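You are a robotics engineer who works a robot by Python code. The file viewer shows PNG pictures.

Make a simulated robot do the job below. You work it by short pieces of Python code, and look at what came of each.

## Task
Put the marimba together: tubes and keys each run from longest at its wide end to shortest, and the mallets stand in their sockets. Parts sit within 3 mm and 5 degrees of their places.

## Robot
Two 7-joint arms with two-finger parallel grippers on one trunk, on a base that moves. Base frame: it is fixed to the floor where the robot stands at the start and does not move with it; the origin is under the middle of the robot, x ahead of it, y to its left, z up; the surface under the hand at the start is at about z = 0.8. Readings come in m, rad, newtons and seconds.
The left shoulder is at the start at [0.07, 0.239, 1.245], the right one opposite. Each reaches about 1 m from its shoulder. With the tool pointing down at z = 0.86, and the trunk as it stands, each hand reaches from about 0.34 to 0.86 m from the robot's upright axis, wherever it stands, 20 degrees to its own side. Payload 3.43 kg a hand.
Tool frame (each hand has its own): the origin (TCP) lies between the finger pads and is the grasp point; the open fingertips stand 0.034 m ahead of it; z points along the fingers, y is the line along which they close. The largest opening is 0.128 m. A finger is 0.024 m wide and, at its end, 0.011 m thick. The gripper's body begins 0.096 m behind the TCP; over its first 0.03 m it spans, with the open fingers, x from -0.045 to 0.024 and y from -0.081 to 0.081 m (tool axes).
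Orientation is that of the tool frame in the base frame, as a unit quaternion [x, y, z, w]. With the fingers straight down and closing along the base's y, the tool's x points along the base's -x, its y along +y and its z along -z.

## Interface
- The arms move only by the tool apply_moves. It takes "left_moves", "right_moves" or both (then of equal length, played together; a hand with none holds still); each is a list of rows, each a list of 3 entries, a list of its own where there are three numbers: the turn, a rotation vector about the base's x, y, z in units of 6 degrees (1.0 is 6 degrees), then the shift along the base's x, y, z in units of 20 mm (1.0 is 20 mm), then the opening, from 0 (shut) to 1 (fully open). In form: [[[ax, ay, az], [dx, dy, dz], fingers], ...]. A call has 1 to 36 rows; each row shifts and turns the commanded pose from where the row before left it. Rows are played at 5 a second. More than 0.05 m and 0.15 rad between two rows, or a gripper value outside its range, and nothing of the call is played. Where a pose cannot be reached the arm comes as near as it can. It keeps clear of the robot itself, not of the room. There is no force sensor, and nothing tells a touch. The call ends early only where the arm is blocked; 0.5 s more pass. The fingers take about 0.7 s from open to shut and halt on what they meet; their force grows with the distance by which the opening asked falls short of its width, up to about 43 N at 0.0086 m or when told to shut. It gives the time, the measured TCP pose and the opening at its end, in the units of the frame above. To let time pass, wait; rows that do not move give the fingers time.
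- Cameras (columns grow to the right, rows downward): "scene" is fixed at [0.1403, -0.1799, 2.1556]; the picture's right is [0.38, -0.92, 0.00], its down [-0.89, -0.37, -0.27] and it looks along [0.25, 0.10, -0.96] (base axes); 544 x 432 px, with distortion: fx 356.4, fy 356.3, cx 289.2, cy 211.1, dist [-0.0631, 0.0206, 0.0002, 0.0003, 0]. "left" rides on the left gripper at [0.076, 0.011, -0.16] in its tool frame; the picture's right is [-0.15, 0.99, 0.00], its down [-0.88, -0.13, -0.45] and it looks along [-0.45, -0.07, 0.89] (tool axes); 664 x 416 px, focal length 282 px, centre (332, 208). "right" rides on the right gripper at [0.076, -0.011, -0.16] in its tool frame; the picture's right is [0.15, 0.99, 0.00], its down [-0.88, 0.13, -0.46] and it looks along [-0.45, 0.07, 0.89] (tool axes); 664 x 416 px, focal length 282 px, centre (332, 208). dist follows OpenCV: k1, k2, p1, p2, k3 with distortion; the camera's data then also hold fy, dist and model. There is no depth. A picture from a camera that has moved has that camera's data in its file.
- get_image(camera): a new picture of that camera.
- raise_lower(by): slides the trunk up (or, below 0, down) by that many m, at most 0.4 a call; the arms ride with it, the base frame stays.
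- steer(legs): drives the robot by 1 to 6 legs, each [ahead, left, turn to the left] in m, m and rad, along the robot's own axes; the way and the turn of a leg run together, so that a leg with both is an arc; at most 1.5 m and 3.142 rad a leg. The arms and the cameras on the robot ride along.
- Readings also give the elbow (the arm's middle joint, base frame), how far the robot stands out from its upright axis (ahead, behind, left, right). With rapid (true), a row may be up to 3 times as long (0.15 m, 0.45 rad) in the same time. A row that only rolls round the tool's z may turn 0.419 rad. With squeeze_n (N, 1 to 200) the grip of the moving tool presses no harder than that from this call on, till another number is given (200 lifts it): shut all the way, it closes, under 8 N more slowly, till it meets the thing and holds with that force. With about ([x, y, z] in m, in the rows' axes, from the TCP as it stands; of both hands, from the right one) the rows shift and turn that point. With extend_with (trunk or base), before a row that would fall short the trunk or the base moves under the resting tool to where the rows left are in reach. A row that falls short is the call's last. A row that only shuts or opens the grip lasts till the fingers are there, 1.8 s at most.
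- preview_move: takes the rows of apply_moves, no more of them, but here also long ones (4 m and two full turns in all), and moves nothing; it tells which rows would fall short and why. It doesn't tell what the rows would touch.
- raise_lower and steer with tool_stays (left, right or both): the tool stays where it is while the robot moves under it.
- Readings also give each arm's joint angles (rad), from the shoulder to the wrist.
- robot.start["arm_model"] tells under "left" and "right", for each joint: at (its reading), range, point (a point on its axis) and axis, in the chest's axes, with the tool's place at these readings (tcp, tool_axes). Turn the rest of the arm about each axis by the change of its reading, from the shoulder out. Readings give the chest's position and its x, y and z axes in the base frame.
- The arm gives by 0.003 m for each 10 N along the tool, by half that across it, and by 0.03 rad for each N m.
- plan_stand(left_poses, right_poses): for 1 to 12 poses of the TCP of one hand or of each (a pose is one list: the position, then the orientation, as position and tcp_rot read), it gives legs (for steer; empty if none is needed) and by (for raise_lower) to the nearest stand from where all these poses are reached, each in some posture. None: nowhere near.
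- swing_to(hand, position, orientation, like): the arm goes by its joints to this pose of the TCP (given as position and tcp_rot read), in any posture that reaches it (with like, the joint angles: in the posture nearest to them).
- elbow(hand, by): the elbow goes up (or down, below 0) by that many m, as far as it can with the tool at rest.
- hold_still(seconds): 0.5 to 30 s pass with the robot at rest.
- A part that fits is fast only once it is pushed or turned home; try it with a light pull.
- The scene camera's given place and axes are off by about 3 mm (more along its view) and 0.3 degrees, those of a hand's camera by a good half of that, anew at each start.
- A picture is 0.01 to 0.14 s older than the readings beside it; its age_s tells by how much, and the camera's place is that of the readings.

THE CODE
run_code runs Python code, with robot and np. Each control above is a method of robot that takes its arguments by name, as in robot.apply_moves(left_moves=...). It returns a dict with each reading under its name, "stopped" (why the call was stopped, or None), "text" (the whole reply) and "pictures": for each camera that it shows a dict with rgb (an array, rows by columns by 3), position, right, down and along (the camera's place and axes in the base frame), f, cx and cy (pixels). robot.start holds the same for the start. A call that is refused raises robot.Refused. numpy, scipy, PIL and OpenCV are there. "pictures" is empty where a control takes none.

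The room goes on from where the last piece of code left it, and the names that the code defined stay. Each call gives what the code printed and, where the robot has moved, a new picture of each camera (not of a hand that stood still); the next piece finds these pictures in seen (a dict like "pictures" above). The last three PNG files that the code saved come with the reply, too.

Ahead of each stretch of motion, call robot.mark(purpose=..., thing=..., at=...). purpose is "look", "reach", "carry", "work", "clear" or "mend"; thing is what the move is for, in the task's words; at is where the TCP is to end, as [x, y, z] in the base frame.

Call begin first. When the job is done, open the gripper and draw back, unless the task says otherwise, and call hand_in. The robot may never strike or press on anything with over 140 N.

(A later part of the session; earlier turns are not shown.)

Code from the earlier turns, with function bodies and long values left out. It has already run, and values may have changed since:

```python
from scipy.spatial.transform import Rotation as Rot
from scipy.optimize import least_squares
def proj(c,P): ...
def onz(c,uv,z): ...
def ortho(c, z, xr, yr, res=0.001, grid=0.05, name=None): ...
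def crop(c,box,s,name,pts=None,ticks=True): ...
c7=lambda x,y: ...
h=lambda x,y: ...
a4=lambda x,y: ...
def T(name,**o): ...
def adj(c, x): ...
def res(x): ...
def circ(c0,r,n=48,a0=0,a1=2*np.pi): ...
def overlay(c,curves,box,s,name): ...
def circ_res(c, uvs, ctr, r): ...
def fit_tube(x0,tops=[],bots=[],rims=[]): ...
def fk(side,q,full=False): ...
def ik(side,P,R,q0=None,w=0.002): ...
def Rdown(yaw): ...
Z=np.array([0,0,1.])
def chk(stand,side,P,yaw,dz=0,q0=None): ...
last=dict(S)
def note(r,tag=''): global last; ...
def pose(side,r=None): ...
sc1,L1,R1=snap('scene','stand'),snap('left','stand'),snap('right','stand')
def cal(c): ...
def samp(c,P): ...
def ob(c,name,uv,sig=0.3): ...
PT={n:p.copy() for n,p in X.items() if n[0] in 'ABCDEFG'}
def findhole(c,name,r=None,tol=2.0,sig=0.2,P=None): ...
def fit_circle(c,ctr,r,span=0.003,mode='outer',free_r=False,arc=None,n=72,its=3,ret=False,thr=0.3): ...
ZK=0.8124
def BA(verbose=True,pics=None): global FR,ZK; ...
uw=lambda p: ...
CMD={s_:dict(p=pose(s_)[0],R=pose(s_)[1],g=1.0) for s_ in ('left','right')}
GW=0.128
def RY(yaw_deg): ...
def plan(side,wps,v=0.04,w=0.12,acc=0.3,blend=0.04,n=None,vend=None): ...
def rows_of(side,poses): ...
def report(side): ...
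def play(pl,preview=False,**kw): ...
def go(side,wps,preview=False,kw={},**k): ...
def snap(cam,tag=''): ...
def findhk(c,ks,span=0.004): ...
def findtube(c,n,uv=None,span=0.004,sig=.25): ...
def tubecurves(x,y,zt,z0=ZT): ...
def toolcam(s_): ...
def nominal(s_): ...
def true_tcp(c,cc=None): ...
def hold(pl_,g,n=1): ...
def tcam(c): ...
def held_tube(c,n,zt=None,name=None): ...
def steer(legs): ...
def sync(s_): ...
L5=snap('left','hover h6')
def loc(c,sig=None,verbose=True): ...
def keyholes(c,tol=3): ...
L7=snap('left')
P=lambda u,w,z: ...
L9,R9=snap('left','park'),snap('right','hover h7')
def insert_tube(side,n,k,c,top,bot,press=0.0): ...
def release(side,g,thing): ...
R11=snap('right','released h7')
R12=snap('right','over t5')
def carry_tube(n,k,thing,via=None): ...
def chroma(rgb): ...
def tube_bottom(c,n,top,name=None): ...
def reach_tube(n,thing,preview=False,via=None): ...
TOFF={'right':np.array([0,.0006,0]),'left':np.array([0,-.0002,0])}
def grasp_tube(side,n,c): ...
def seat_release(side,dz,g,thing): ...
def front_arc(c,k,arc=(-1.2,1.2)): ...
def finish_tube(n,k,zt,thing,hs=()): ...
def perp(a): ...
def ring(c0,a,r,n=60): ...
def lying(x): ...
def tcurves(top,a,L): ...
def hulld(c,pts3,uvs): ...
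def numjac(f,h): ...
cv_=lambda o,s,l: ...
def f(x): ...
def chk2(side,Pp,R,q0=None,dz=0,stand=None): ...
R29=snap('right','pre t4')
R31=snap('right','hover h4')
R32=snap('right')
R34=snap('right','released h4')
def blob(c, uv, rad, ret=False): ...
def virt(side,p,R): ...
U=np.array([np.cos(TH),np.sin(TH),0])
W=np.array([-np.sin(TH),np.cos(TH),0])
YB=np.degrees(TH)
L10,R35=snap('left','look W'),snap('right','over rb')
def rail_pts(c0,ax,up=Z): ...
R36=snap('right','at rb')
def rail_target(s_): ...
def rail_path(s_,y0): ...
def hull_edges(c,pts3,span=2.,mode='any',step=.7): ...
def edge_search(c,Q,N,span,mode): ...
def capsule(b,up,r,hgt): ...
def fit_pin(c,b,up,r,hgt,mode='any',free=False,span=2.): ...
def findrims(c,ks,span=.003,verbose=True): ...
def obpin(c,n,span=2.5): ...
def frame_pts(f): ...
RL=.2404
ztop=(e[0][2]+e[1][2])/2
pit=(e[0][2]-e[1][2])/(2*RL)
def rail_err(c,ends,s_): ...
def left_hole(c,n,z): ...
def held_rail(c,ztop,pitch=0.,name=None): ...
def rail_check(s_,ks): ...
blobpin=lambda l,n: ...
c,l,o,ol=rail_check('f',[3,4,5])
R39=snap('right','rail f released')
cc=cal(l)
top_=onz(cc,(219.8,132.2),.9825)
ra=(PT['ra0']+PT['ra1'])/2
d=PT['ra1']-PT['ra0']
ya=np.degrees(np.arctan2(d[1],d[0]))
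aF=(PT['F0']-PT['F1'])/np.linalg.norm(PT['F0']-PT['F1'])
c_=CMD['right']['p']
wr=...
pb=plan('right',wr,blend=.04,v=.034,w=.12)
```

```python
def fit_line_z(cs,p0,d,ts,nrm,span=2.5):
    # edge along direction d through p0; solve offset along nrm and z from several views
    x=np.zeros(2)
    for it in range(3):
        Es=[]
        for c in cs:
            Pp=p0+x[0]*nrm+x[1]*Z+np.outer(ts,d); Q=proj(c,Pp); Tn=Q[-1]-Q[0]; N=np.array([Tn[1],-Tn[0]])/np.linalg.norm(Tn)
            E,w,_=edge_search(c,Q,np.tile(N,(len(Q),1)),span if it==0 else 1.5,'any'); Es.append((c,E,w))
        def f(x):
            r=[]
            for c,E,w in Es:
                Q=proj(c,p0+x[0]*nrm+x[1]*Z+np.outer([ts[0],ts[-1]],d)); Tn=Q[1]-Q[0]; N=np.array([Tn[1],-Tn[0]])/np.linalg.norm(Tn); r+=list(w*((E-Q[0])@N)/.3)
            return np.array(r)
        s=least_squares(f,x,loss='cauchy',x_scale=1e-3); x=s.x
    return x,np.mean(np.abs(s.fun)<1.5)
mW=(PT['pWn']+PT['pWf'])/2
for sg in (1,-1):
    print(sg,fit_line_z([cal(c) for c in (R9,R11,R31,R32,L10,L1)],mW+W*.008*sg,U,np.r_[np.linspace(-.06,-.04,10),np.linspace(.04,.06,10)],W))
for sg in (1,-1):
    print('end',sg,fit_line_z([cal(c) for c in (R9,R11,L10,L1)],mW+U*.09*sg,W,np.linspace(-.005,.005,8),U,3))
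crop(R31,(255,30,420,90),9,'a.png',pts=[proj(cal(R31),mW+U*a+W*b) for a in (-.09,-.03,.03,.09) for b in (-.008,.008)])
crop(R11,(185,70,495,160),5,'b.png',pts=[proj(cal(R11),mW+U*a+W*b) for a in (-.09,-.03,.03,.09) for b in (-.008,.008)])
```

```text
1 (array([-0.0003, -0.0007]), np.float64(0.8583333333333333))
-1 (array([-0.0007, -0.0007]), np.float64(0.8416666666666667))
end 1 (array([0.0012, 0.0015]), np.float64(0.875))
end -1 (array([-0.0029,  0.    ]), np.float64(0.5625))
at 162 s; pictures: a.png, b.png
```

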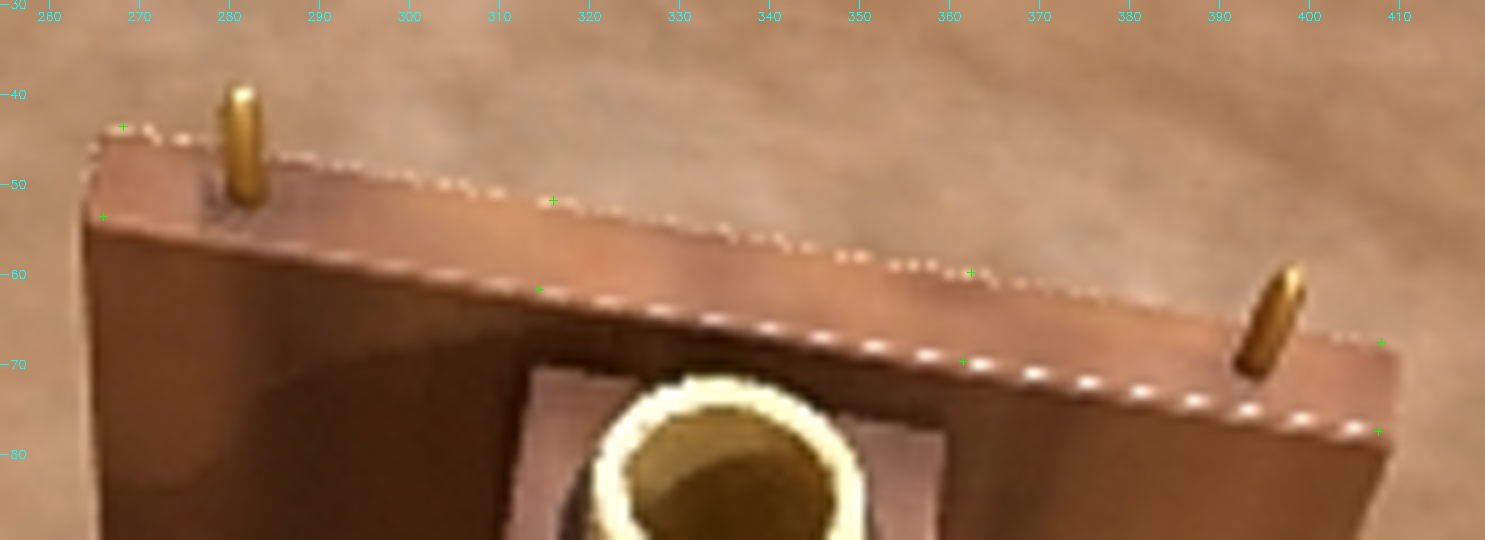

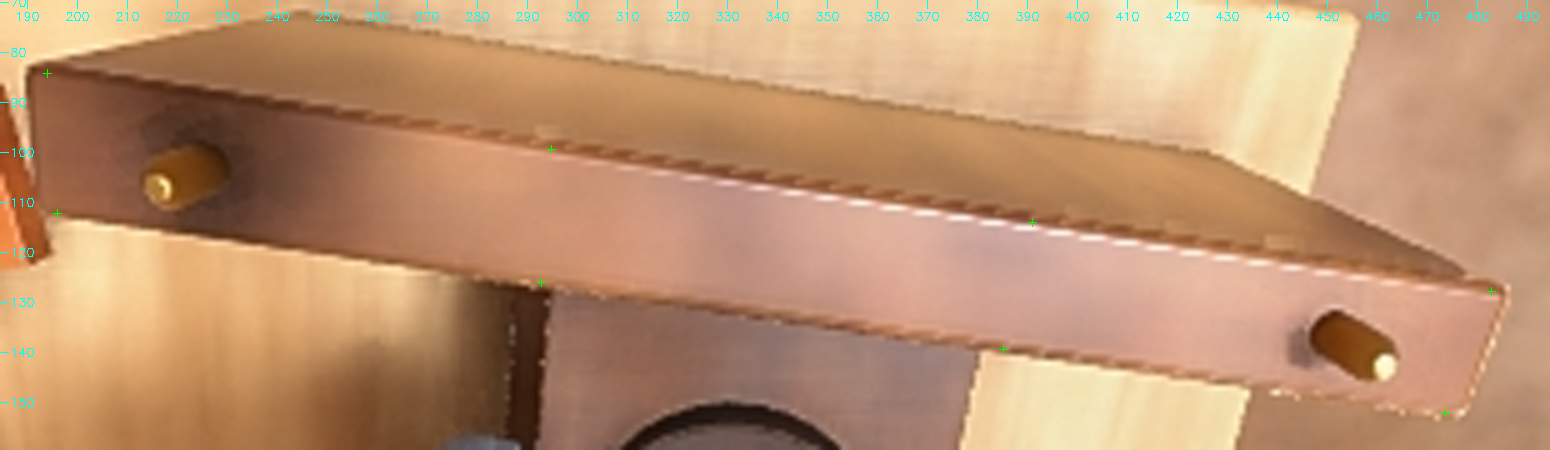

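```python
print('foot',fit_line_z([cal(c) for c in (R9,R11,L1)],np.r_[mW[:2],.801]+W*.0077,U,np.linspace(-.07,.07,20),W,2))
print('foot in',fit_line_z([cal(c) for c in (R31,R32,R34,L5,L7)],np.r_[mW[:2],.801]-W*.0085,U,np.linspace(-.085,-.065,12),W,2))
play({'right':pb})
R40=snap('right','over ra'); print(keyholes(R40)); loc(R40)
axa=d/np.linalg.norm(d); pa_,ea_=rail_pts(ra,axa)
overlay(cal(R40),[pa_,[p_+Z*.02 for p_ in pa_]]+ea_,(280,25,430,270),5,'a.png')
sc5=snap('scene'); crop(sc5,(200,40,345,170),9,'b.png',pts=[PT[n]+Z*.02 for n in ('pNf','pWf')])
```

```text
foot (array([0.0017, 0.0075]), np.float64(0.9666666666666667))
foot in (array([ 0.0026, -0.0072]), np.float64(0.55))
right at [ 0.5815 -0.0666  0.8851] err mm [0.  0.  0.1] rot mrad [-1.6  2.3 -1.9] grip 0.0211 q [1.258, 1.312, -1.632, 2.337, -1.887, 1.37, -1.62] elb [0.4223, -0.3553, 1.2003] ch [0.1478, 0.256, 1.2457]
['E0', 'F0', 'H0']
loc [-0.   0.1 -0.2 -0.   0.2 -0.5] n 3 rms 0.04 {}
at 167 s; pictures: scene, right, a.png, b.png
```

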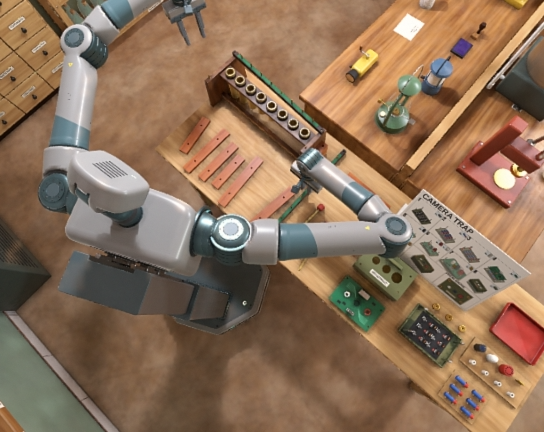

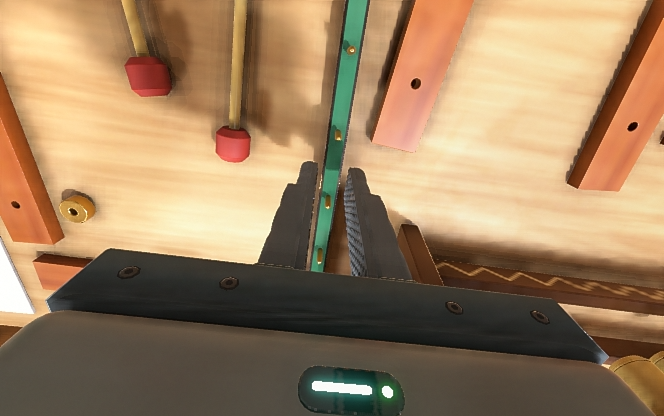

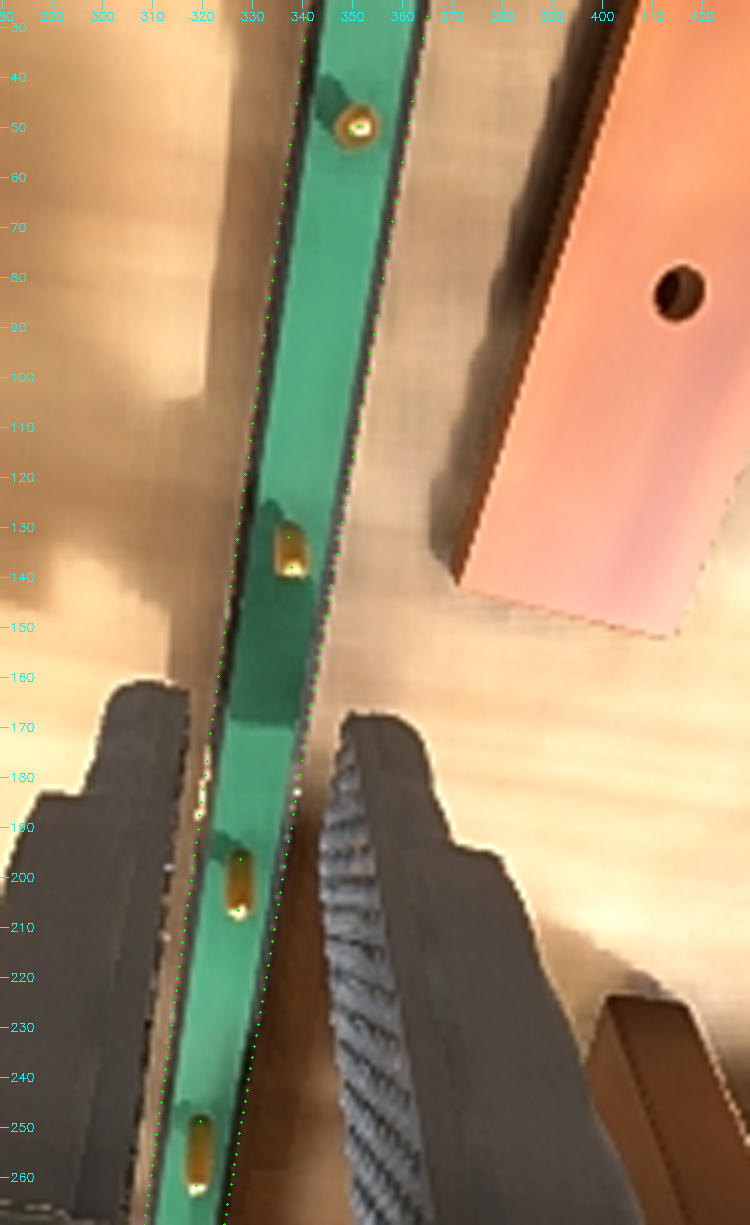

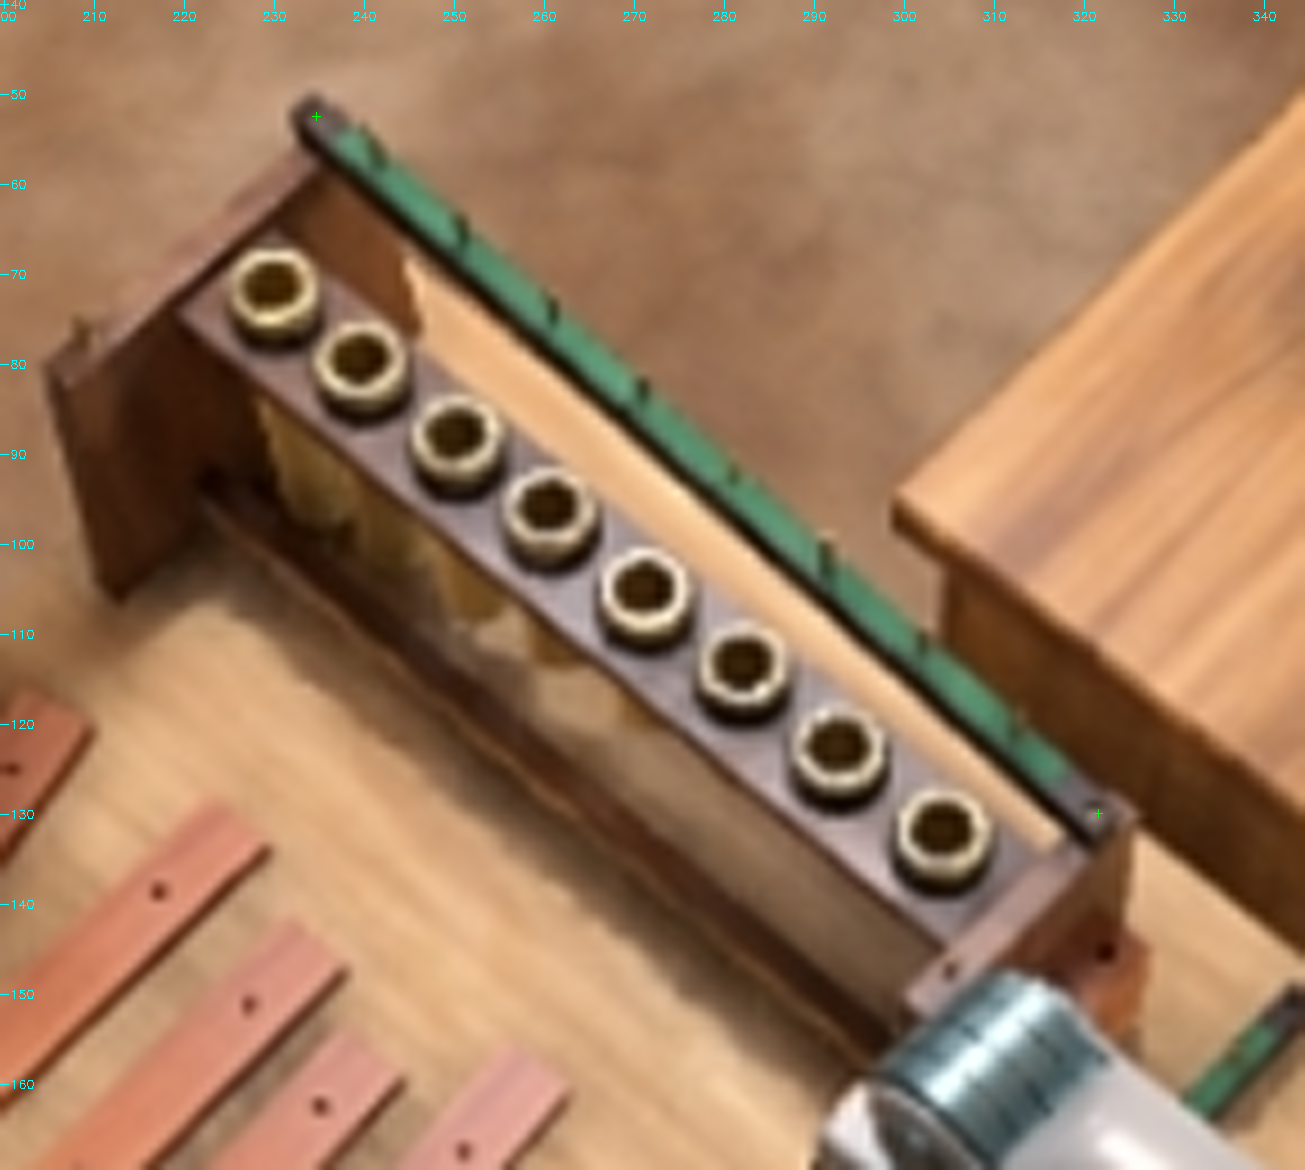

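```python
p,R=true_tcp(R40); tip=p+R@(TOFF['right']+[0,0,.034]); tipc=CMD['right']['p']+CMD['right']['R'][:,2]*.034
print((tip-tipc)*1000,Rot.from_matrix(R@CMD['right']['R'].T).as_rotvec()*1000)
g=np.r_[ra[:2],.839]-(tip-tipc)*[1,1,.5]-W*.0005
pl_=plan('right',[(g+Z*.025,None,None),(g,None,None)],v=.014,acc=.4,blend=.005)
play({'right':hold(hold(pl_,pl_[-1][2]),.006/GW)})
R41=snap('right','grip ra'); keyholes(R41); loc(R41); p,R=true_tcp(R41); e=[R.T@(PT[n]-p) for n in ('ra0','ra1')]; print('from world',np.array(e)*1000)
ztop=(e[0][2]+e[1][2])/2; pit=(e[0][2]-e[1][2])/(2*RL); print(ztop,pit); held_rail(R41,ztop,pit)
m,yt=rail_target('n'); c_=CMD['right']['p']; hov=np.r_[m[:2],1.025]
wps=[(c_+Z*.06,None,None),(np.r_[(c_*.93+m*.07)[:2],1.03],RY(ya+(yt-ya)*.3),None),(hov-U*.02-W*.06+Z*.025,RY(ya+(yt-ya)*.95),None),(hov+Z*.02,RY(yt),None),(hov,None,None)]
pl_=plan('right',wps,v=.03,w=.09,blend=.03)
for p_,R_,g_ in pl_[::2]: print(uw(p_+R_@[.25,0,.039]),uw(p_+R_@[0,0,.039]),uw(p_+R_@[-.25,0,.039]))
play({'right':pl_},preview=True)
```

```text
[-0.2881 -0.3941  0.2576] [-1.3594  3.7685 -4.1416]
right at [ 0.58   -0.067   0.8404] err mm [-1.6 -0.3  1.5] rot mrad [-1.6  2.3  0. ] grip 0.0153 q [1.194, 1.281, -1.698, 2.283, -1.988, 1.281, -1.609] elb [0.4301, -0.3543, 1.1893] ch [0.1479, 0.2555, 1.2471]
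loc [-0.1  0.6  0.2 -0.2 -0.   0. ] n 1 rms 0.01 {}
from world [[ 239.9265    1.3842   20.8818]
 [-240.9284    2.2339   19.9828]]
0.020432340190818313 0.0018697708100895028
rail y0 0.16 yaw -2.08 hw 6.00 q 0.77 pins [[-0.11, 0.11], [-1.58, 0.09], [-2.12, 0.09]]
[0.3197 0.1315 0.8041] [0.5697 0.1347 0.8041] [0.8197 0.1379 0.8041]
[0.3198 0.1316 0.8378] [0.5697 0.1348 0.8378] [0.8197 0.138  0.8378]
[0.322  0.1633 0.8902] [0.5709 0.14   0.8902] [0.8198 0.1168 0.8902]
[0.3318 0.2148 0.9402] [0.5729 0.1488 0.9402] [0.814  0.0827 0.9402]
[0.3497 0.2685 0.9845] [0.5756 0.1616 0.9845] [0.8016 0.0547 0.9845]
[0.3793 0.3443 0.9945] [0.5833 0.1998 0.9945] [0.7873 0.0553 0.9945]
[0.416  0.4204 0.998 ] [0.5919 0.2427 0.998 ] [0.7677 0.065  0.998 ]
[0.4581 0.4911 1.0015] [0.6005 0.2856 1.0015] [0.7428 0.0801 1.0015]
[0.5045 0.5556 1.005 ] [0.609  0.3285 1.005 ] [0.7136 0.1014 1.005 ]
[0.554  0.6132 1.0085] [0.6176 0.3714 1.0085] [0.6811 0.1296 1.0085]
[0.6009 0.6666 1.0095] [0.6293 0.4182 1.0095] [0.6576 0.1698 1.0095]
[0.6288 0.7101 1.0018] [0.6433 0.4605 1.0018] [0.6577 0.2109 1.0018]
[0.6292 0.7112 0.986 ] [0.6436 0.4616 0.986 ] [0.6581 0.2121 0.986 ]
25 every row is in reach
at 169 s; pictures: scene, right
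```

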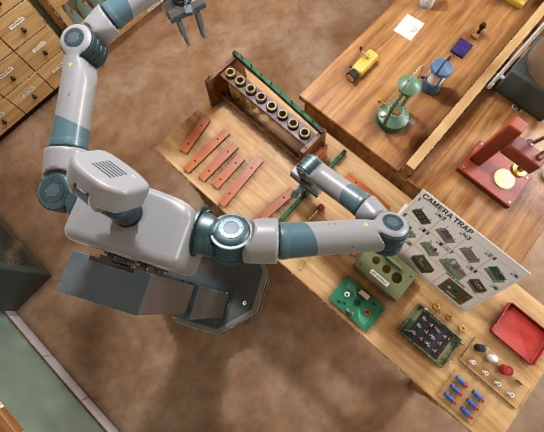

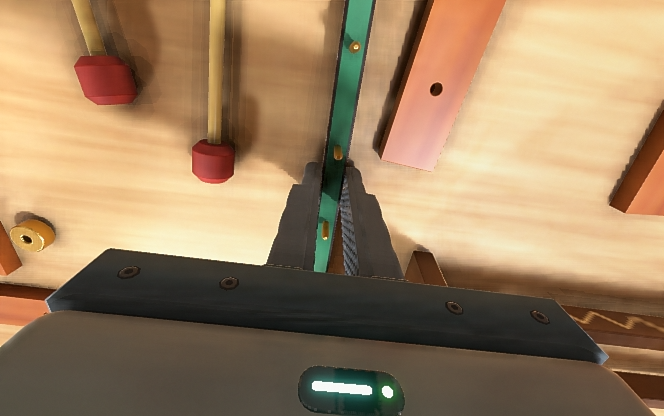

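```python
ztop=.0192
def rail_err(c,ends,s_):
    p,R=true_tcp(c); o=[]
    for e,n in zip(ends,('pW'+s_,'pN'+s_)):
        q=p+R@(e+[0,0,.020]); o.append(uw(q-PT[n])); 
    print('bottom of hole - pin base (u,w,z): wide',np.round(o[0]*1000,2),'narrow',np.round(o[1]*1000,2)); return o
def rail_check(s_,ks):
    c=snap('right'); keyholes(c); loc(c,verbose=False); findrims(c,ks,verbose=False); loc(c)
    ends=held_rail(c,ztop,pit); o=rail_err(c,ends,s_)
    l=snap('left'); findrims(l,[7],verbose=False); loc(l,verbose=False)
    cc=cal(l); uv=blob(l,proj(cc,PT['rWf']),3.5); ob(l,'rWf',uv,.5)
    loc(l); ol=left_hole(l,'pW'+s_,PT['pW'+s_][2]+o[0][2]+.020); return c,l,o,ol
l0=snap('left'); findrims(l0,[7],verbose=False); ob(l0,'mWn',blobpin(l0,'Wn'),.3); loc(l0)
PT['rWf']=onz(cal(l0),blob(l0,proj(cal(l0),PT['pWf']+Z*.02),3.5),PT['pWf'][2]+.02); print(uw(PT['rWf']-PT['pWf'])*1000)
robot.mark(purpose='carry',thing='second rail',at=[m[0],m[1],1.0015])
wps[-1]=(hov+Z*.001,None,None)
go('right',wps,v=.03,w=.09,blend=.03)
c,l,o,ol=rail_check('n',[3,4,5]); crop(l,(190,10,380,150),7,'a.png',pts=[proj(cal(l),PT['pWn']+Z*.044)])
```

```text
loc [-0.   0.5  0.8 -0.4  0.  -0. ] n 2 rms 0.14 {}
[ 1.4014  0.6894 20.    ]
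right at [0.762  0.2159 1.0254] err mm [-0.1  0.2 -0.6] rot mrad [6.  2.  7.5] grip 0.0153 q [1.552, 0.52, -1.501, 1.744, -1.581, 1.627, 0.059] elb [0.651, -0.1046, 1.2447] ch [0.1483, 0.2585, 1.2486]
loc [ 1.2  1.2 -0.8  0.1  0.1 -0.4] n 10 rms 0.14 {}
rail y0 0.26 yaw -1.36 hw 5.84 q 0.86 pins [[-0.35, -0.08], [-0.96, 0.09], [-0.87, -0.3]]
bottom of hole - pin base (u,w,z): wide [-0.71 -0.62 24.91] narrow [ 2.14 -0.28 23.7 ]
loc [-0.2  0.1 -0.1 -0.  -0.1 -0.1] n 2 rms 0.1 {}
left sees hole [335.2539  65.2863] [-2.21 -1.01 44.91]
at 175 s; pictures: scene, right, a.png
```

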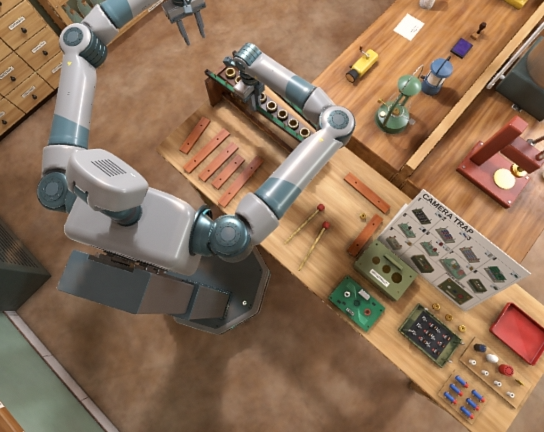

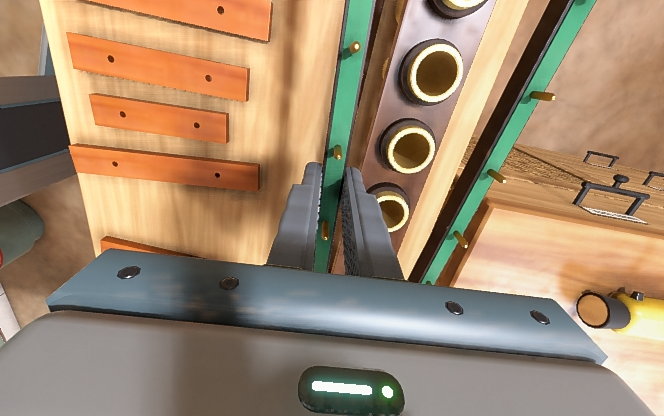

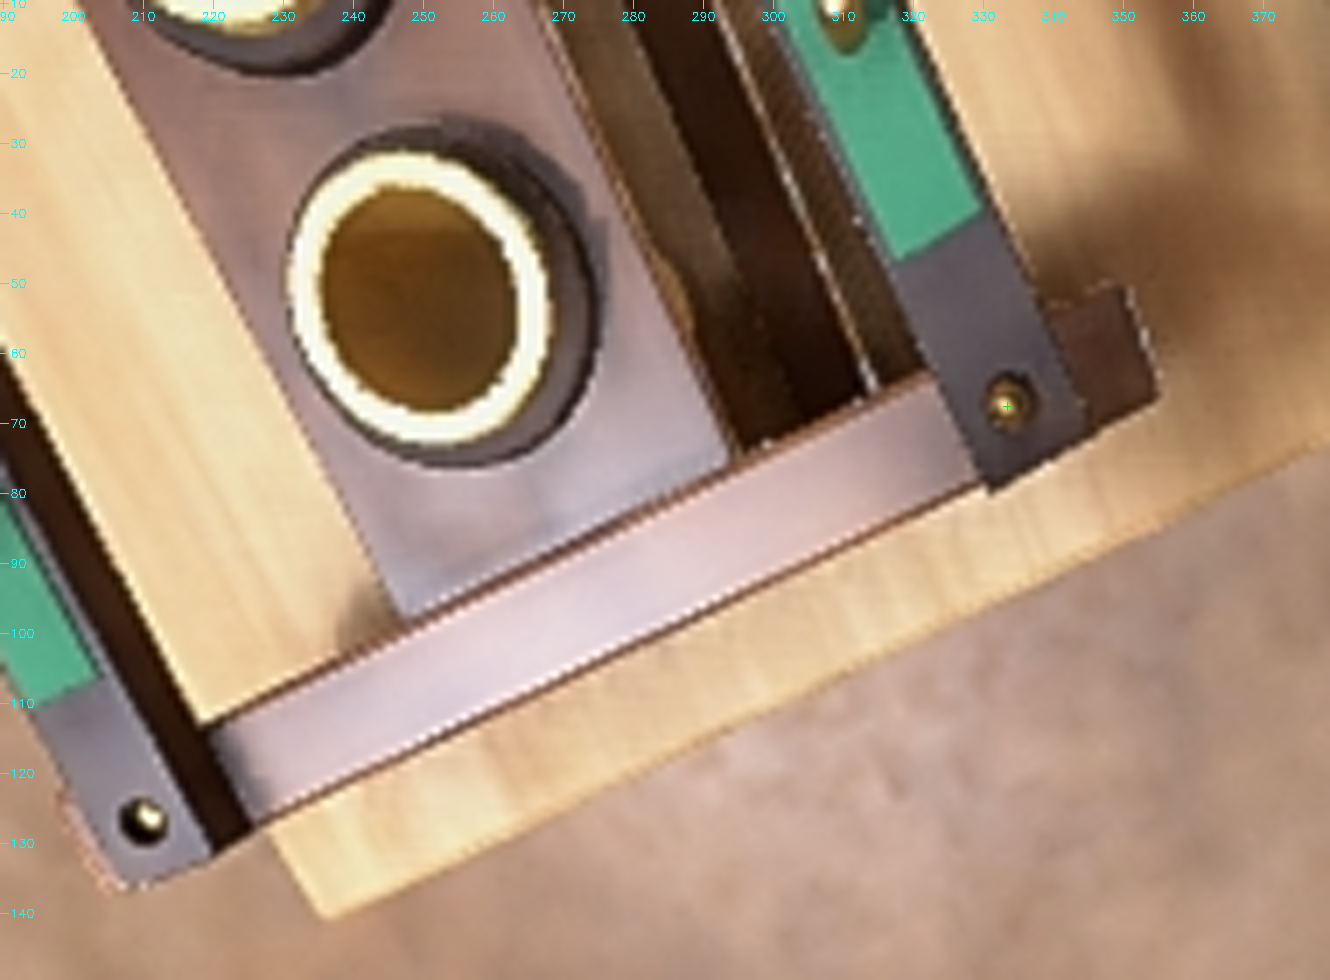

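```python
c_=CMD['right']
go('right',[(c_['p']-U*.0006+W*.0004-Z*.005,Rot.from_rotvec([0,0,-.006]).as_matrix()@c_['R'],None)],v=.003,acc=.6)
c,l,o,ol=rail_check('n',[3,4,5]); crop(l,(315,50,355,85),20,'a.png',pts=[proj(cal(l),PT['pWn']+Z*.039)])
```

```text
right at [0.7616 0.217  1.0207] err mm [-0.1  0.7 -0.3] rot mrad [-3.2 -2.4  3.5] grip 0.0153 q [1.548, 0.515, -1.508, 1.744, -1.59, 1.627, 0.073] elb [0.6503, -0.1096, 1.2399] ch [0.1483, 0.2586, 1.2486]
loc [ 0.8  0.6 -0.2  0.  -0.3  0.5] n 10 rms 0.17 {}
rail y0 0.27 yaw -1.33 hw 5.85 q 0.85 pins [[-0.44, -0.2], [-0.95, 0.0], [-0.94, -0.2]]
bottom of hole - pin base (u,w,z): wide [ 0.62 -0.36 18.61] narrow [-0.47 -0.31 20.5 ]
loc [-0.2  0.2 -0.1 -0.1 -0.1 -0.1] n 2 rms 0.13 {}
left sees hole [333.193   67.4013] [ 0.12 -0.11 38.61]
at 176 s; pictures: scene, right, a.png
```

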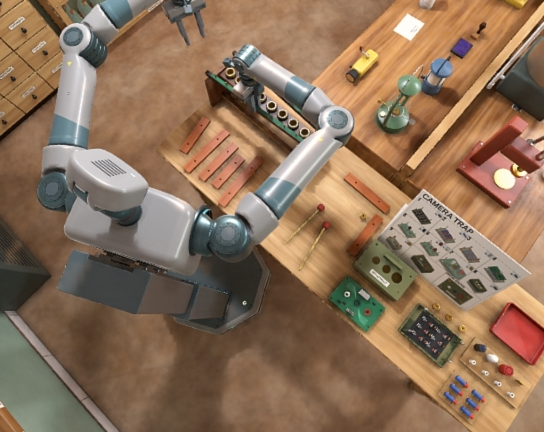

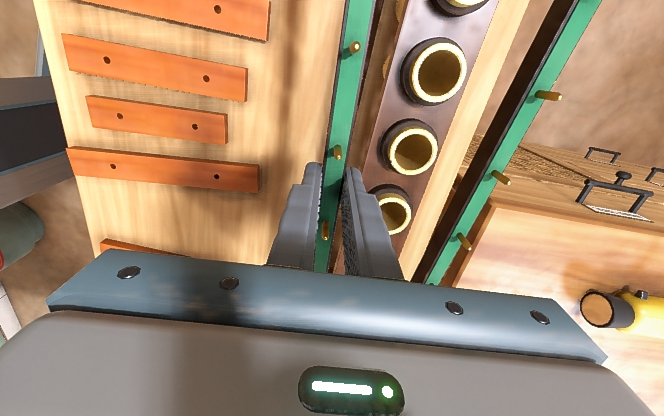

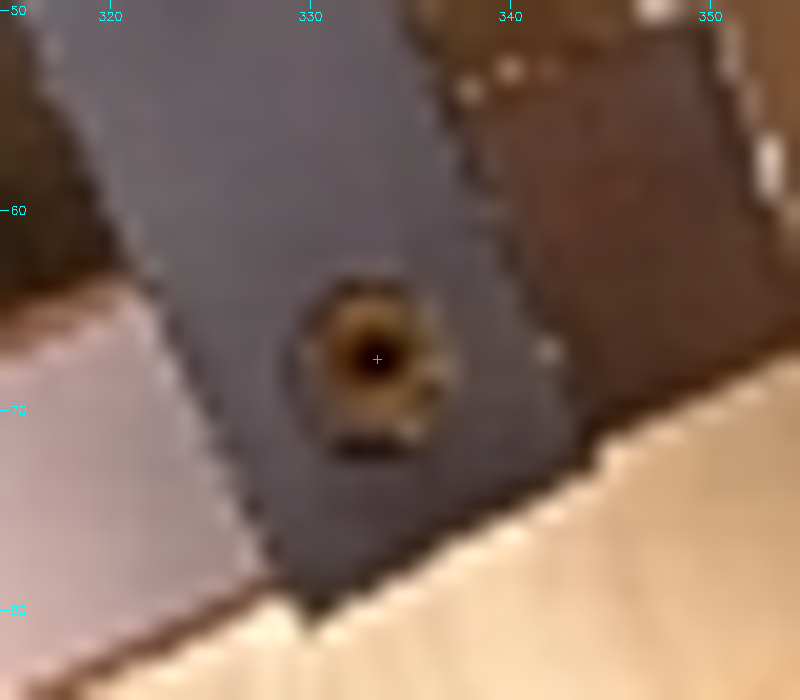

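```python
go('right',[(CMD['right']['p']+W*.0002-Z*.011,None,None)],v=.003,acc=.6)
c,l,o,ol=rail_check('n',[3,4,5])
assert abs(o[0][2]-o[1][2])<.004 and max(o[0][2],o[1][2])<.011
robot.mark(purpose='work',thing='second rail',at=(CMD['right']['p']-Z*.0105).tolist())
go('right',[(CMD['right']['p']-Z*.0105,None,None)],v=.003,acc=.6)
c,l,o,ol=rail_check('n',[3,4,5]); crop(l,(190,10,380,150),7,'a.png')
```

```text
right at [0.7599 0.2158 1.0099] err mm [-1.9 -0.6 -0.1] rot mrad [-4.8 -3.6  5.1] grip 0.0153 q [1.532, 0.515, -1.515, 1.745, -1.606, 1.614, 0.072] elb [0.6492, -0.1036, 1.2382] ch [0.1483, 0.2586, 1.2486]
loc [ 1.4  0.8 -0.2 -0.   0.7  0.4] n 10 rms 0.16 {}
rail y0 0.26 yaw -1.17 hw 5.84 q 0.86 pins [[-0.42, -0.25], [-1.17, -0.32], [-1.05, -0.15]]
bottom of hole - pin base (u,w,z): wide [ 0.4  -0.48  7.07] narrow [-0.29 -0.4   9.62]
loc [-0.2  0.2 -0.1 -0.  -0.1 -0.1] n 2 rms 0.13 {}
left sees hole [331.5441  66.8465] [ 1.39 -1.04 27.07]
right at [0.7615 0.2154 1.002 ] err mm [-0.3 -1.   2.5] rot mrad [ 2.4 -3.2  3.5] grip 0.0153 q [1.518, 0.52, -1.518, 1.747, -1.618, 1.6, 0.07] elb [0.6511, -0.1082, 1.2296] ch [0.1479, 0.2588, 1.2487]
loc [1.  0.2 0.7 0.8 0.4 0.6] n 10 rms 0.16 {}
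rail y0 0.26 yaw -1.38 hw 5.84 q 0.87 pins [[-0.43, -0.24], [-1.15, -0.41], [-1.0, -0.2]]
bottom of hole - pin base (u,w,z): wide [ 0.43 -0.92  0.83] narrow [-0.25 -0.83  0.35]
loc [-0.2  0.2 -0.1 -0.1 -0.1 -0.1] n 2 rms 0.14 {}
left sees hole [332.2568  65.9126] [ 0.13 -1.26 20.83]
at 179 s; pictures: scene, right, a.png
```

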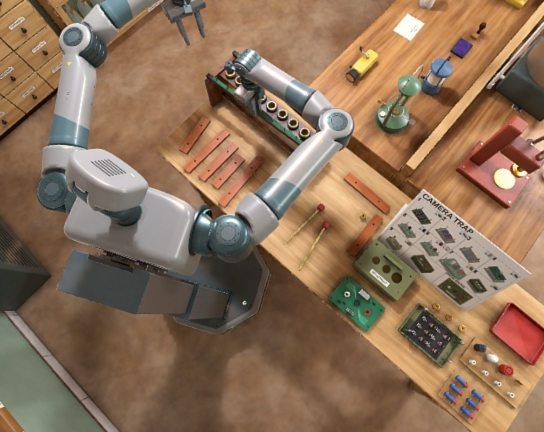

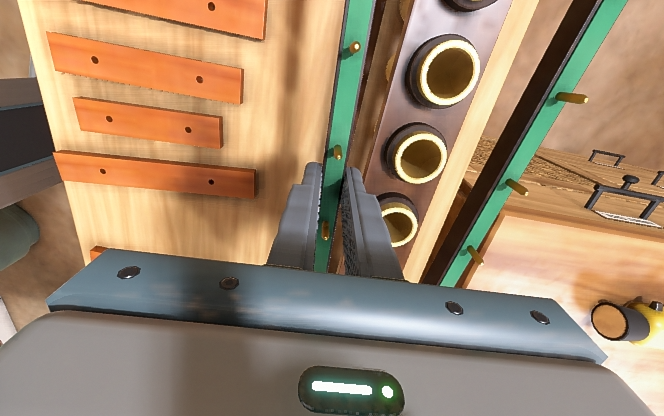

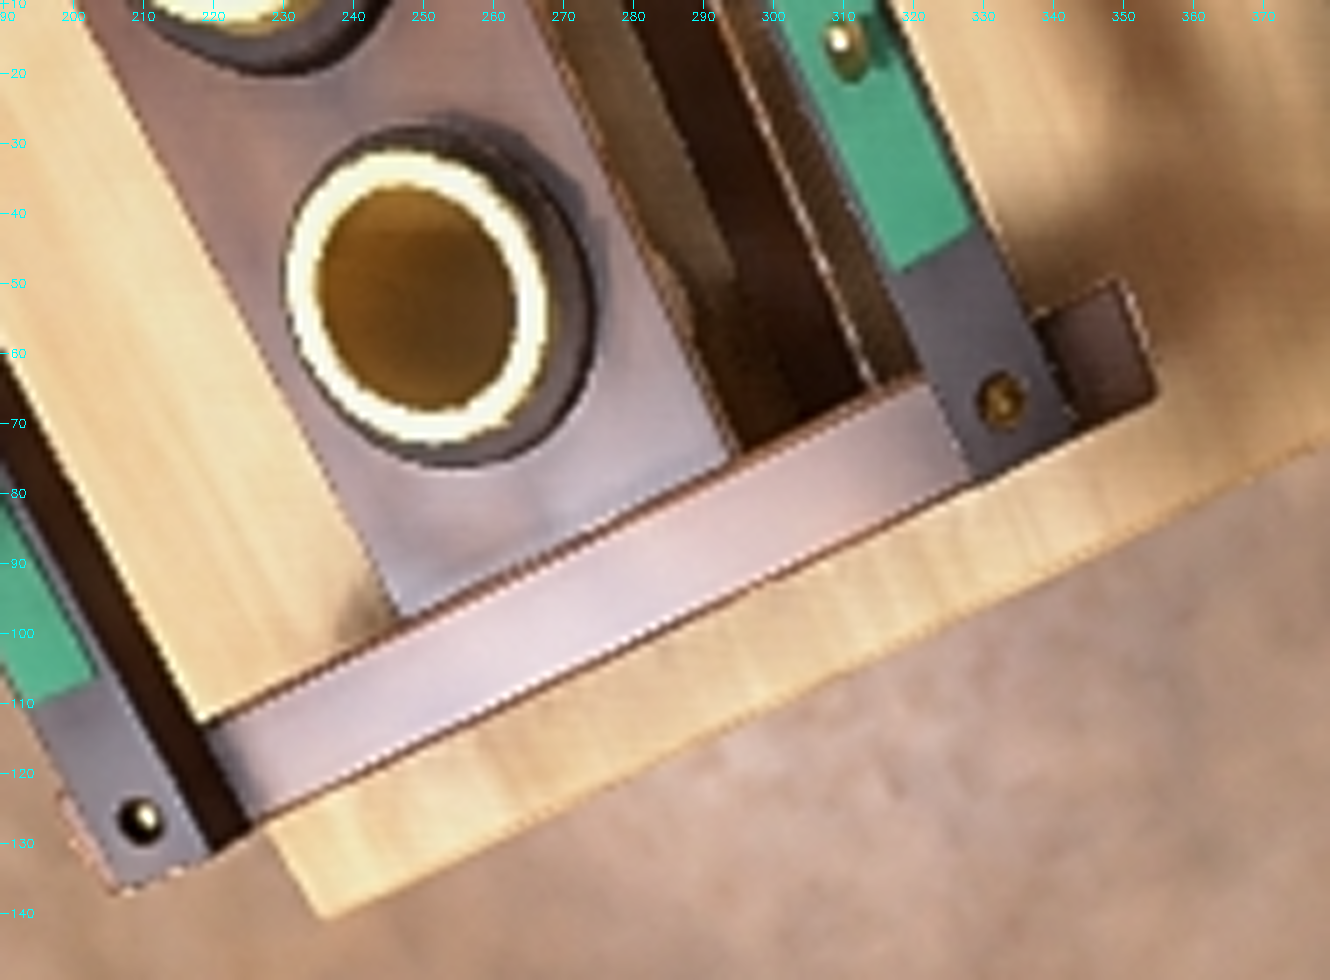

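```python
c_=CMD['right']; robot.mark(purpose='clear',thing='second rail',at=(c_['p']+Z*.06).tolist())
play({'right':[(c_['p']+Z*.0025,c_['R'],.026/GW)]*2})
R42=snap('right','rail n released'); keyholes(R42); loc(R42); findrims(R42,[3,4,5]); loc(R42); rail_err(R42,held_rail(R42,ztop,pit),'n')
ZF=.9845
for s_ in 'nf':
    A,B=PT['pN'+s_],PT['pW'+s_]
    for k in range(8): PT['k%s%d'%(s_,k)]=np.r_[(A+(B-A)*(.044+.056*k)/.48)[:2],ZF+.009]
SLOT={'D':0,'A':1,'H':2,'C':3,'G':4,'F':5,'B':6,'E':7}
q0=last['right_joint angles']
def key_pose(K):
    a,b=PT[K+'0'],PT[K+'1']; d=a-b
    if K=='G': d=-d
    return (a+b)/2,np.degrees(np.arctan2(d[1],d[0])),np.linalg.norm(d)
for K,k in SLOT.items():
    m,y,Lh=key_pose(K); ms=(PT['kn%d'%k]+PT['kf%d'%k])/2
    print(K,k,uw(m),round(y,1),round(Lh*1000,1),round(np.linalg.norm(PT['kn%d'%k]-PT['kf%d'%k])*1000,1),chk2('right',m+Z*.025,RY(y),q0)[:2],chk2('right',ms+Z*.06,RY(YB),q0)[:2])
keyholes(R29);loc(R29)
m,y,_=key_pose('H'); aH=(PT['H0']-PT['H1'])/np.linalg.norm(PT['H0']-PT['H1']); nH=np.cross(Z,aH)
overlay(cal(R29),[np.array([m+aH*t+nH*.018+Z*(z-ZK) for t in np.linspace(-.09,.09,25)]) for z in (ZK,ZK-.012)]+[np.array([m+aH*t-nH*.018 for t in np.linspace(-.09,.09,25)])],(420,70,630,200),7,'a.png')
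ortho(cal(R12),ZK,(0.38,0.66),(-0.46,-0.26),0.0003,0.05,'b.png')
```

```text
right at [0.7617 0.215  1.0011] err mm [-0.1 -1.4 -0.9] rot mrad [ 2.8 -0.4  3.5] grip 0.0263 q [1.518, 0.522, -1.517, 1.745, -1.616, 1.602, 0.068] elb [0.6511, -0.1082, 1.2296] ch [0.1483, 0.2585, 1.2486]
loc [ 0.9 -0.2  0.3  0.3  0.5 -0.2] n 7 rms 0.08 {}
86 [(3, [0.7, -0.2], np.float64(13.9), np.float64(0.53)), (4, [-0.1, 0.1], np.float64(14.0), np.float64(0.97)), (5, [0.0, 0.1], np.float64(14.0), np.float64(1.0))]
loc [ 0.9 -0.1  0.3  0.5  0.4 -0.1] n 9 rms 0.08 {}
rail y0 -0.35 yaw -0.57 hw 5.85 q 0.83 pins [[0.23, -0.25], [-0.6, -0.37], [-1.24, -0.21]]
bottom of hole - pin base (u,w,z): wide [ 0.58 -0.86  0.53] narrow [-0.15 -0.74  0.13]
D 0 [0.4277 0.4281 0.8144] -16.1 91.6 92.0 (array([ 1.35,  0.39, -1.87,  2.17, -1.95,  1.38, -0.88]), np.float64(0.0)) (array([ 1.56,  0.94, -1.45,  1.87, -1.54,  1.68, -1.74]), np.float64(0.0))
A 1 [0.449  0.6484 0.8144] -7.2 98.1 98.6 (array([ 1.35, -0.04, -1.76,  1.47, -1.78,  1.37, -1.34]), np.float64(0.0)) (array([ 1.57,  0.82, -1.46,  1.8 , -1.54,  1.68, -1.69]), np.float64(0.0))
H 2 [ 0.6011 -0.148   0.8144] -16.6 105.0 105.2 (array([ 1.23,  1.78, -1.82,  1.94, -1.73,  1.01, -2.53]), np.float64(0.0001)) (array([ 1.57,  0.69, -1.47,  1.7 , -1.55,  1.68, -1.65]), np.float64(0.0))
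C 3 [0.4316 0.4888 0.8144] -18.3 111.4 111.7 (array([ 1.35,  0.27, -1.83,  2.01, -1.9 ,  1.38, -0.9 ]), np.float64(0.0)) (array([ 1.58,  0.56, -1.48,  1.59, -1.56,  1.67, -1.64]), np.float64(0.0))
G 4 [ 0.7391 -0.0442  0.8144] -110.4 117.9 118.3 (array([ 1.26,  1.42, -1.69,  1.65, -1.66,  1.16, -0.84]), np.float64(0.0)) (array([ 1.59,  0.43, -1.49,  1.45, -1.56,  1.67, -1.65]), np.float64(0.0))
F 5 [0.4361 0.1918 0.8144] -24.6 124.8 124.8 (array([ 1.17,  1.04, -1.84,  2.51, -2.16,  1.39, -1.04]), np.float64(0.0161)) (array([ 1.59,  0.29, -1.49,  1.28, -1.57,  1.66, -1.68]), np.float64(0.0))
B 6 [0.4336 0.5608 0.8144] -19.0 131.3 131.4 (array([ 1.35,  0.13, -1.79,  1.8 , -1.84,  1.38, -0.97]), np.float64(0.0)) (array([ 1.6 ,  0.14, -1.5 ,  1.06, -1.58,  1.65, -1.75]), np.float64(0.0001))
E 7 [0.4328 0.3613 0.8144] -14.5 137.9 138.0 (array([ 1.35,  0.54, -1.91,  2.32, -2.02,  1.38, -0.91]), np.float64(0.0)) (array([ 1.61, -0.04, -1.51,  0.76, -1.59,  1.64, -1.87]), np.float64(0.0001))
loc [ 0.9 -0.   0.3  0.1  0.3  0.1] n 2 rms 0.07 {}
at 180 s; pictures: scene, right, a.png, b.png
```

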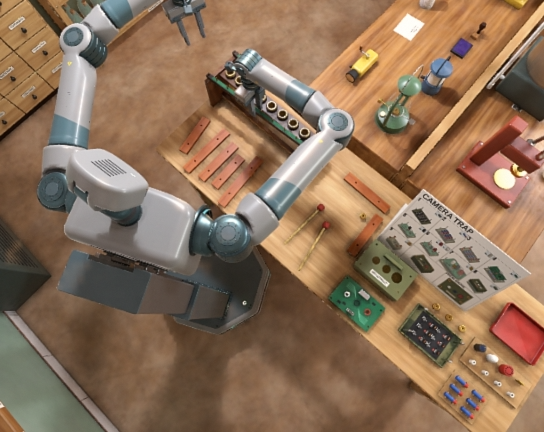

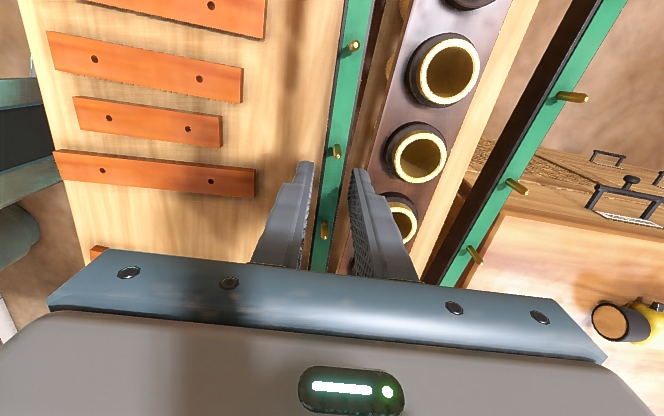

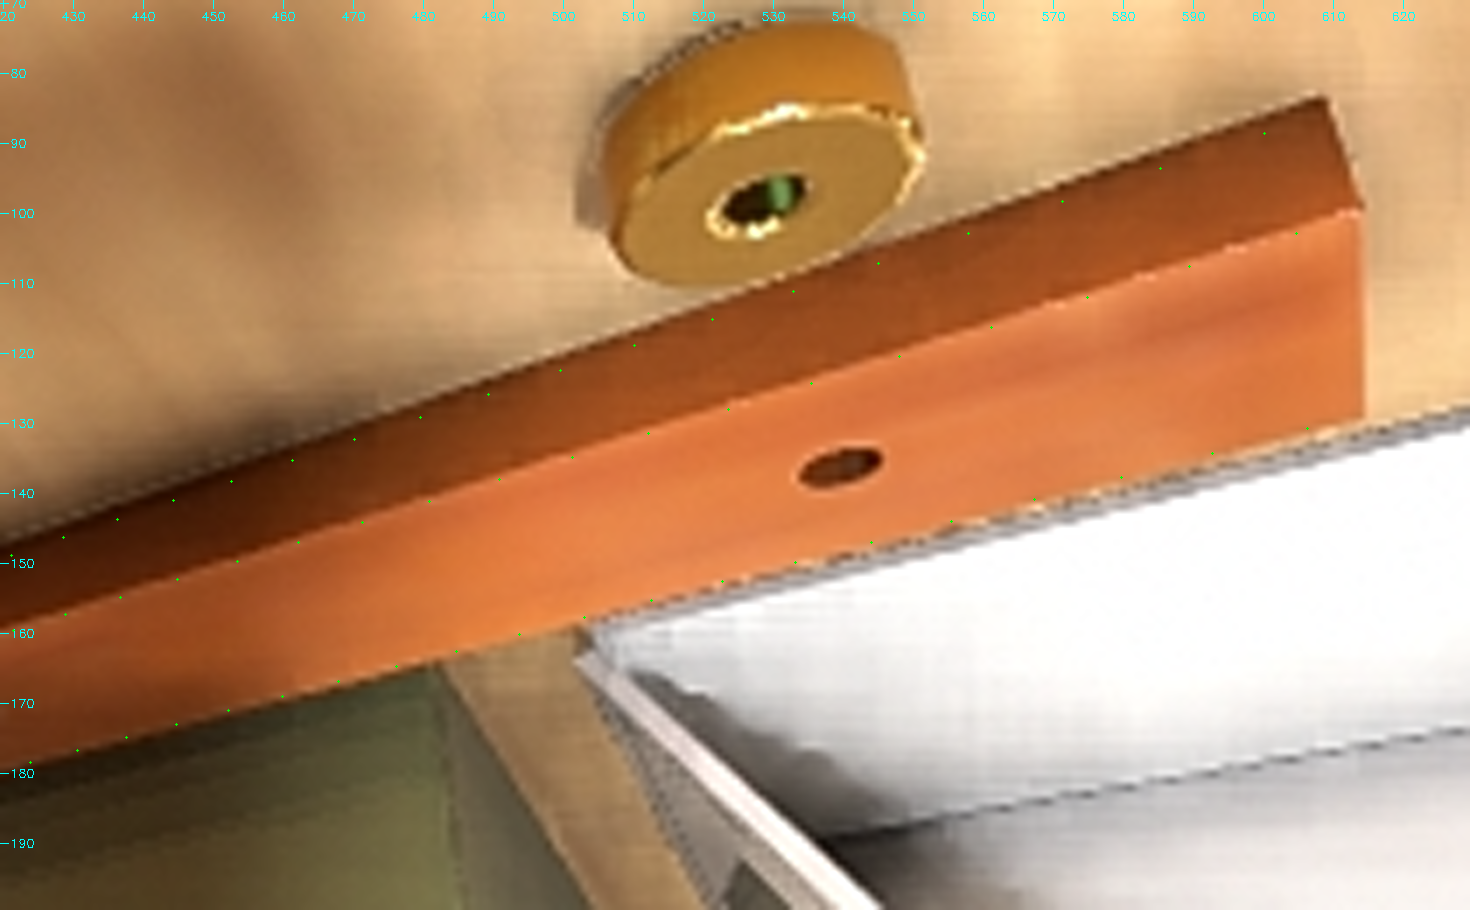

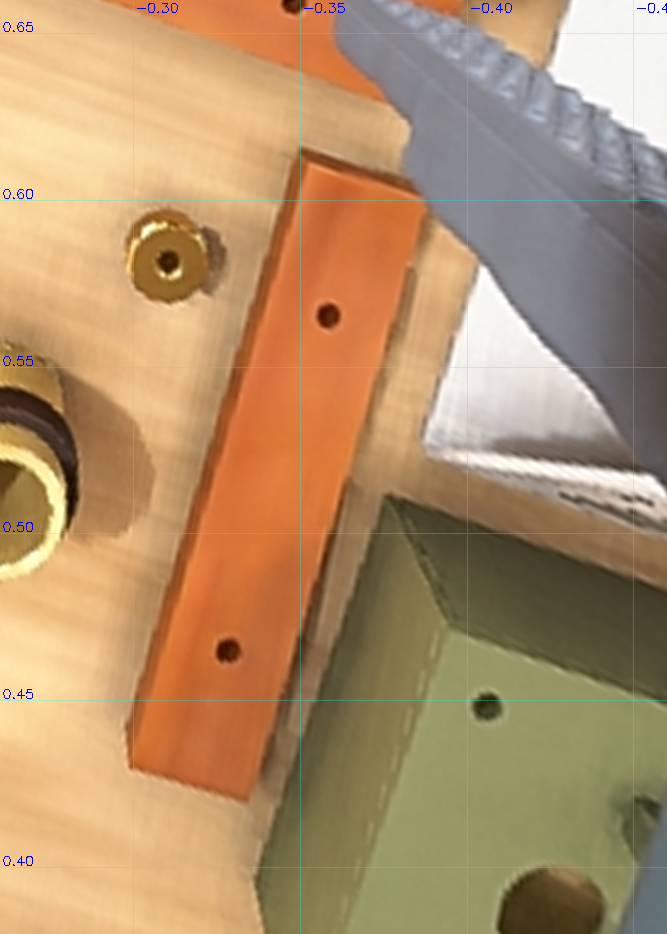

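```python
ZT=.8005
ql=last['left_joint angles']
for K in 'EBFCAD':
    k=SLOT[K]; m,y,Lh=key_pose(K); ms=(PT['kn%d'%k]+PT['kf%d'%k])/2
    print(K,chk2('left',m+Z*.025,RY(y),ql)[:3+1],chk2('left',m+Z*.2,RY(y),ql)[:2],chk2('left',ms+Z*.06,RY(YB),ql)[:2])
m,y,_=key_pose('F')
for dz in (0,.05,.1,.15):
    print(dz,[chk2('right',m+o,RY(y),q0,dz)[1] for o in (Z*.025,Z*.07,Z*.12+W*.03,Z*.24+W*.1+U*.04)])
```

```text
E (array([ 1.31, -0.  , -1.81,  1.92, -1.9 ,  1.44, -1.54]), np.float64(0.0), 'elb', array([0.592, 0.521, 1.129])) (array([ 1.58, -0.  , -1.57,  2.02, -1.56,  1.56, -1.49]), np.float64(0.0)) (array([ 1.63,  0.11, -1.57,  0.92, -1.53,  1.61, -2.8 ]), np.float64(0.0))
B (array([ 1.36,  0.44, -1.81,  2.02, -1.89,  1.36, -1.96]), np.float64(0.0), 'elb', array([0.547, 0.705, 1.156])) (array([ 1.58,  0.47, -1.58,  2.13, -1.56,  1.57, -1.94]), np.float64(0.0)) (array([ 1.63,  0.05, -1.56,  0.98, -1.52,  1.61, -2.69]), np.float64(0.0))
F (array([ 1.28, -0.4 , -1.84,  1.61, -1.84,  1.43, -1.63]), np.float64(0.0), 'elb', array([0.565, 0.354, 1.131])) (array([ 1.58, -0.4 , -1.57,  1.71, -1.56,  1.56, -1.58]), np.float64(0.001)) (array([ 1.63, -0.02, -1.56,  1.  , -1.52,  1.61, -2.6 ]), np.float64(0.0))
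C (array([ 1.34,  0.29, -1.81,  2.02, -1.91,  1.4 , -1.8 ]), np.float64(0.0), 'elb', array([0.572, 0.644, 1.144])) (array([ 1.58,  0.3 , -1.57,  2.13, -1.56,  1.57, -1.76]), np.float64(0.0)) (array([ 1.63, -0.2 , -1.56,  0.95, -1.52,  1.61, -2.47]), np.float64(0.0))
A (array([ 1.37,  0.59, -1.79,  1.93, -1.85,  1.33, -2.  ]), np.float64(0.0), 'elb', array([0.515, 0.758, 1.165])) (array([ 1.58,  0.62, -1.58,  2.03, -1.56,  1.56, -1.99]), np.float64(0.0)) (array([ 1.65, -0.4 , -1.57,  0.82, -1.5 ,  1.59, -2.39]), np.float64(0.0056))
D (array([ 1.32,  0.15, -1.81,  2.  , -1.91,  1.43, -1.65]), np.float64(0.0), 'elb', array([0.585, 0.588, 1.134])) (array([ 1.58,  0.16, -1.57,  2.11, -1.56,  1.57, -1.6 ]), np.float64(0.0)) (array([ 1.65, -0.4 , -1.57,  0.93, -1.5 ,  1.52, -2.28]), np.float64(0.0343))
0 [np.float64(0.0161), np.float64(0.0351), np.float64(0.0405), np.float64(0.0)]
0.05 [np.float64(0.0), np.float64(0.0137), np.float64(0.0262), np.float64(0.0)]
0.1 [np.float64(0.0), np.float64(0.0), np.float64(0.0052), np.float64(0.0)]
0.15 [np.float64(0.0), np.float64(0.0), np.float64(0.0), np.float64(0.0)]
at 180 s; pictures: none, as the robot has not moved
```

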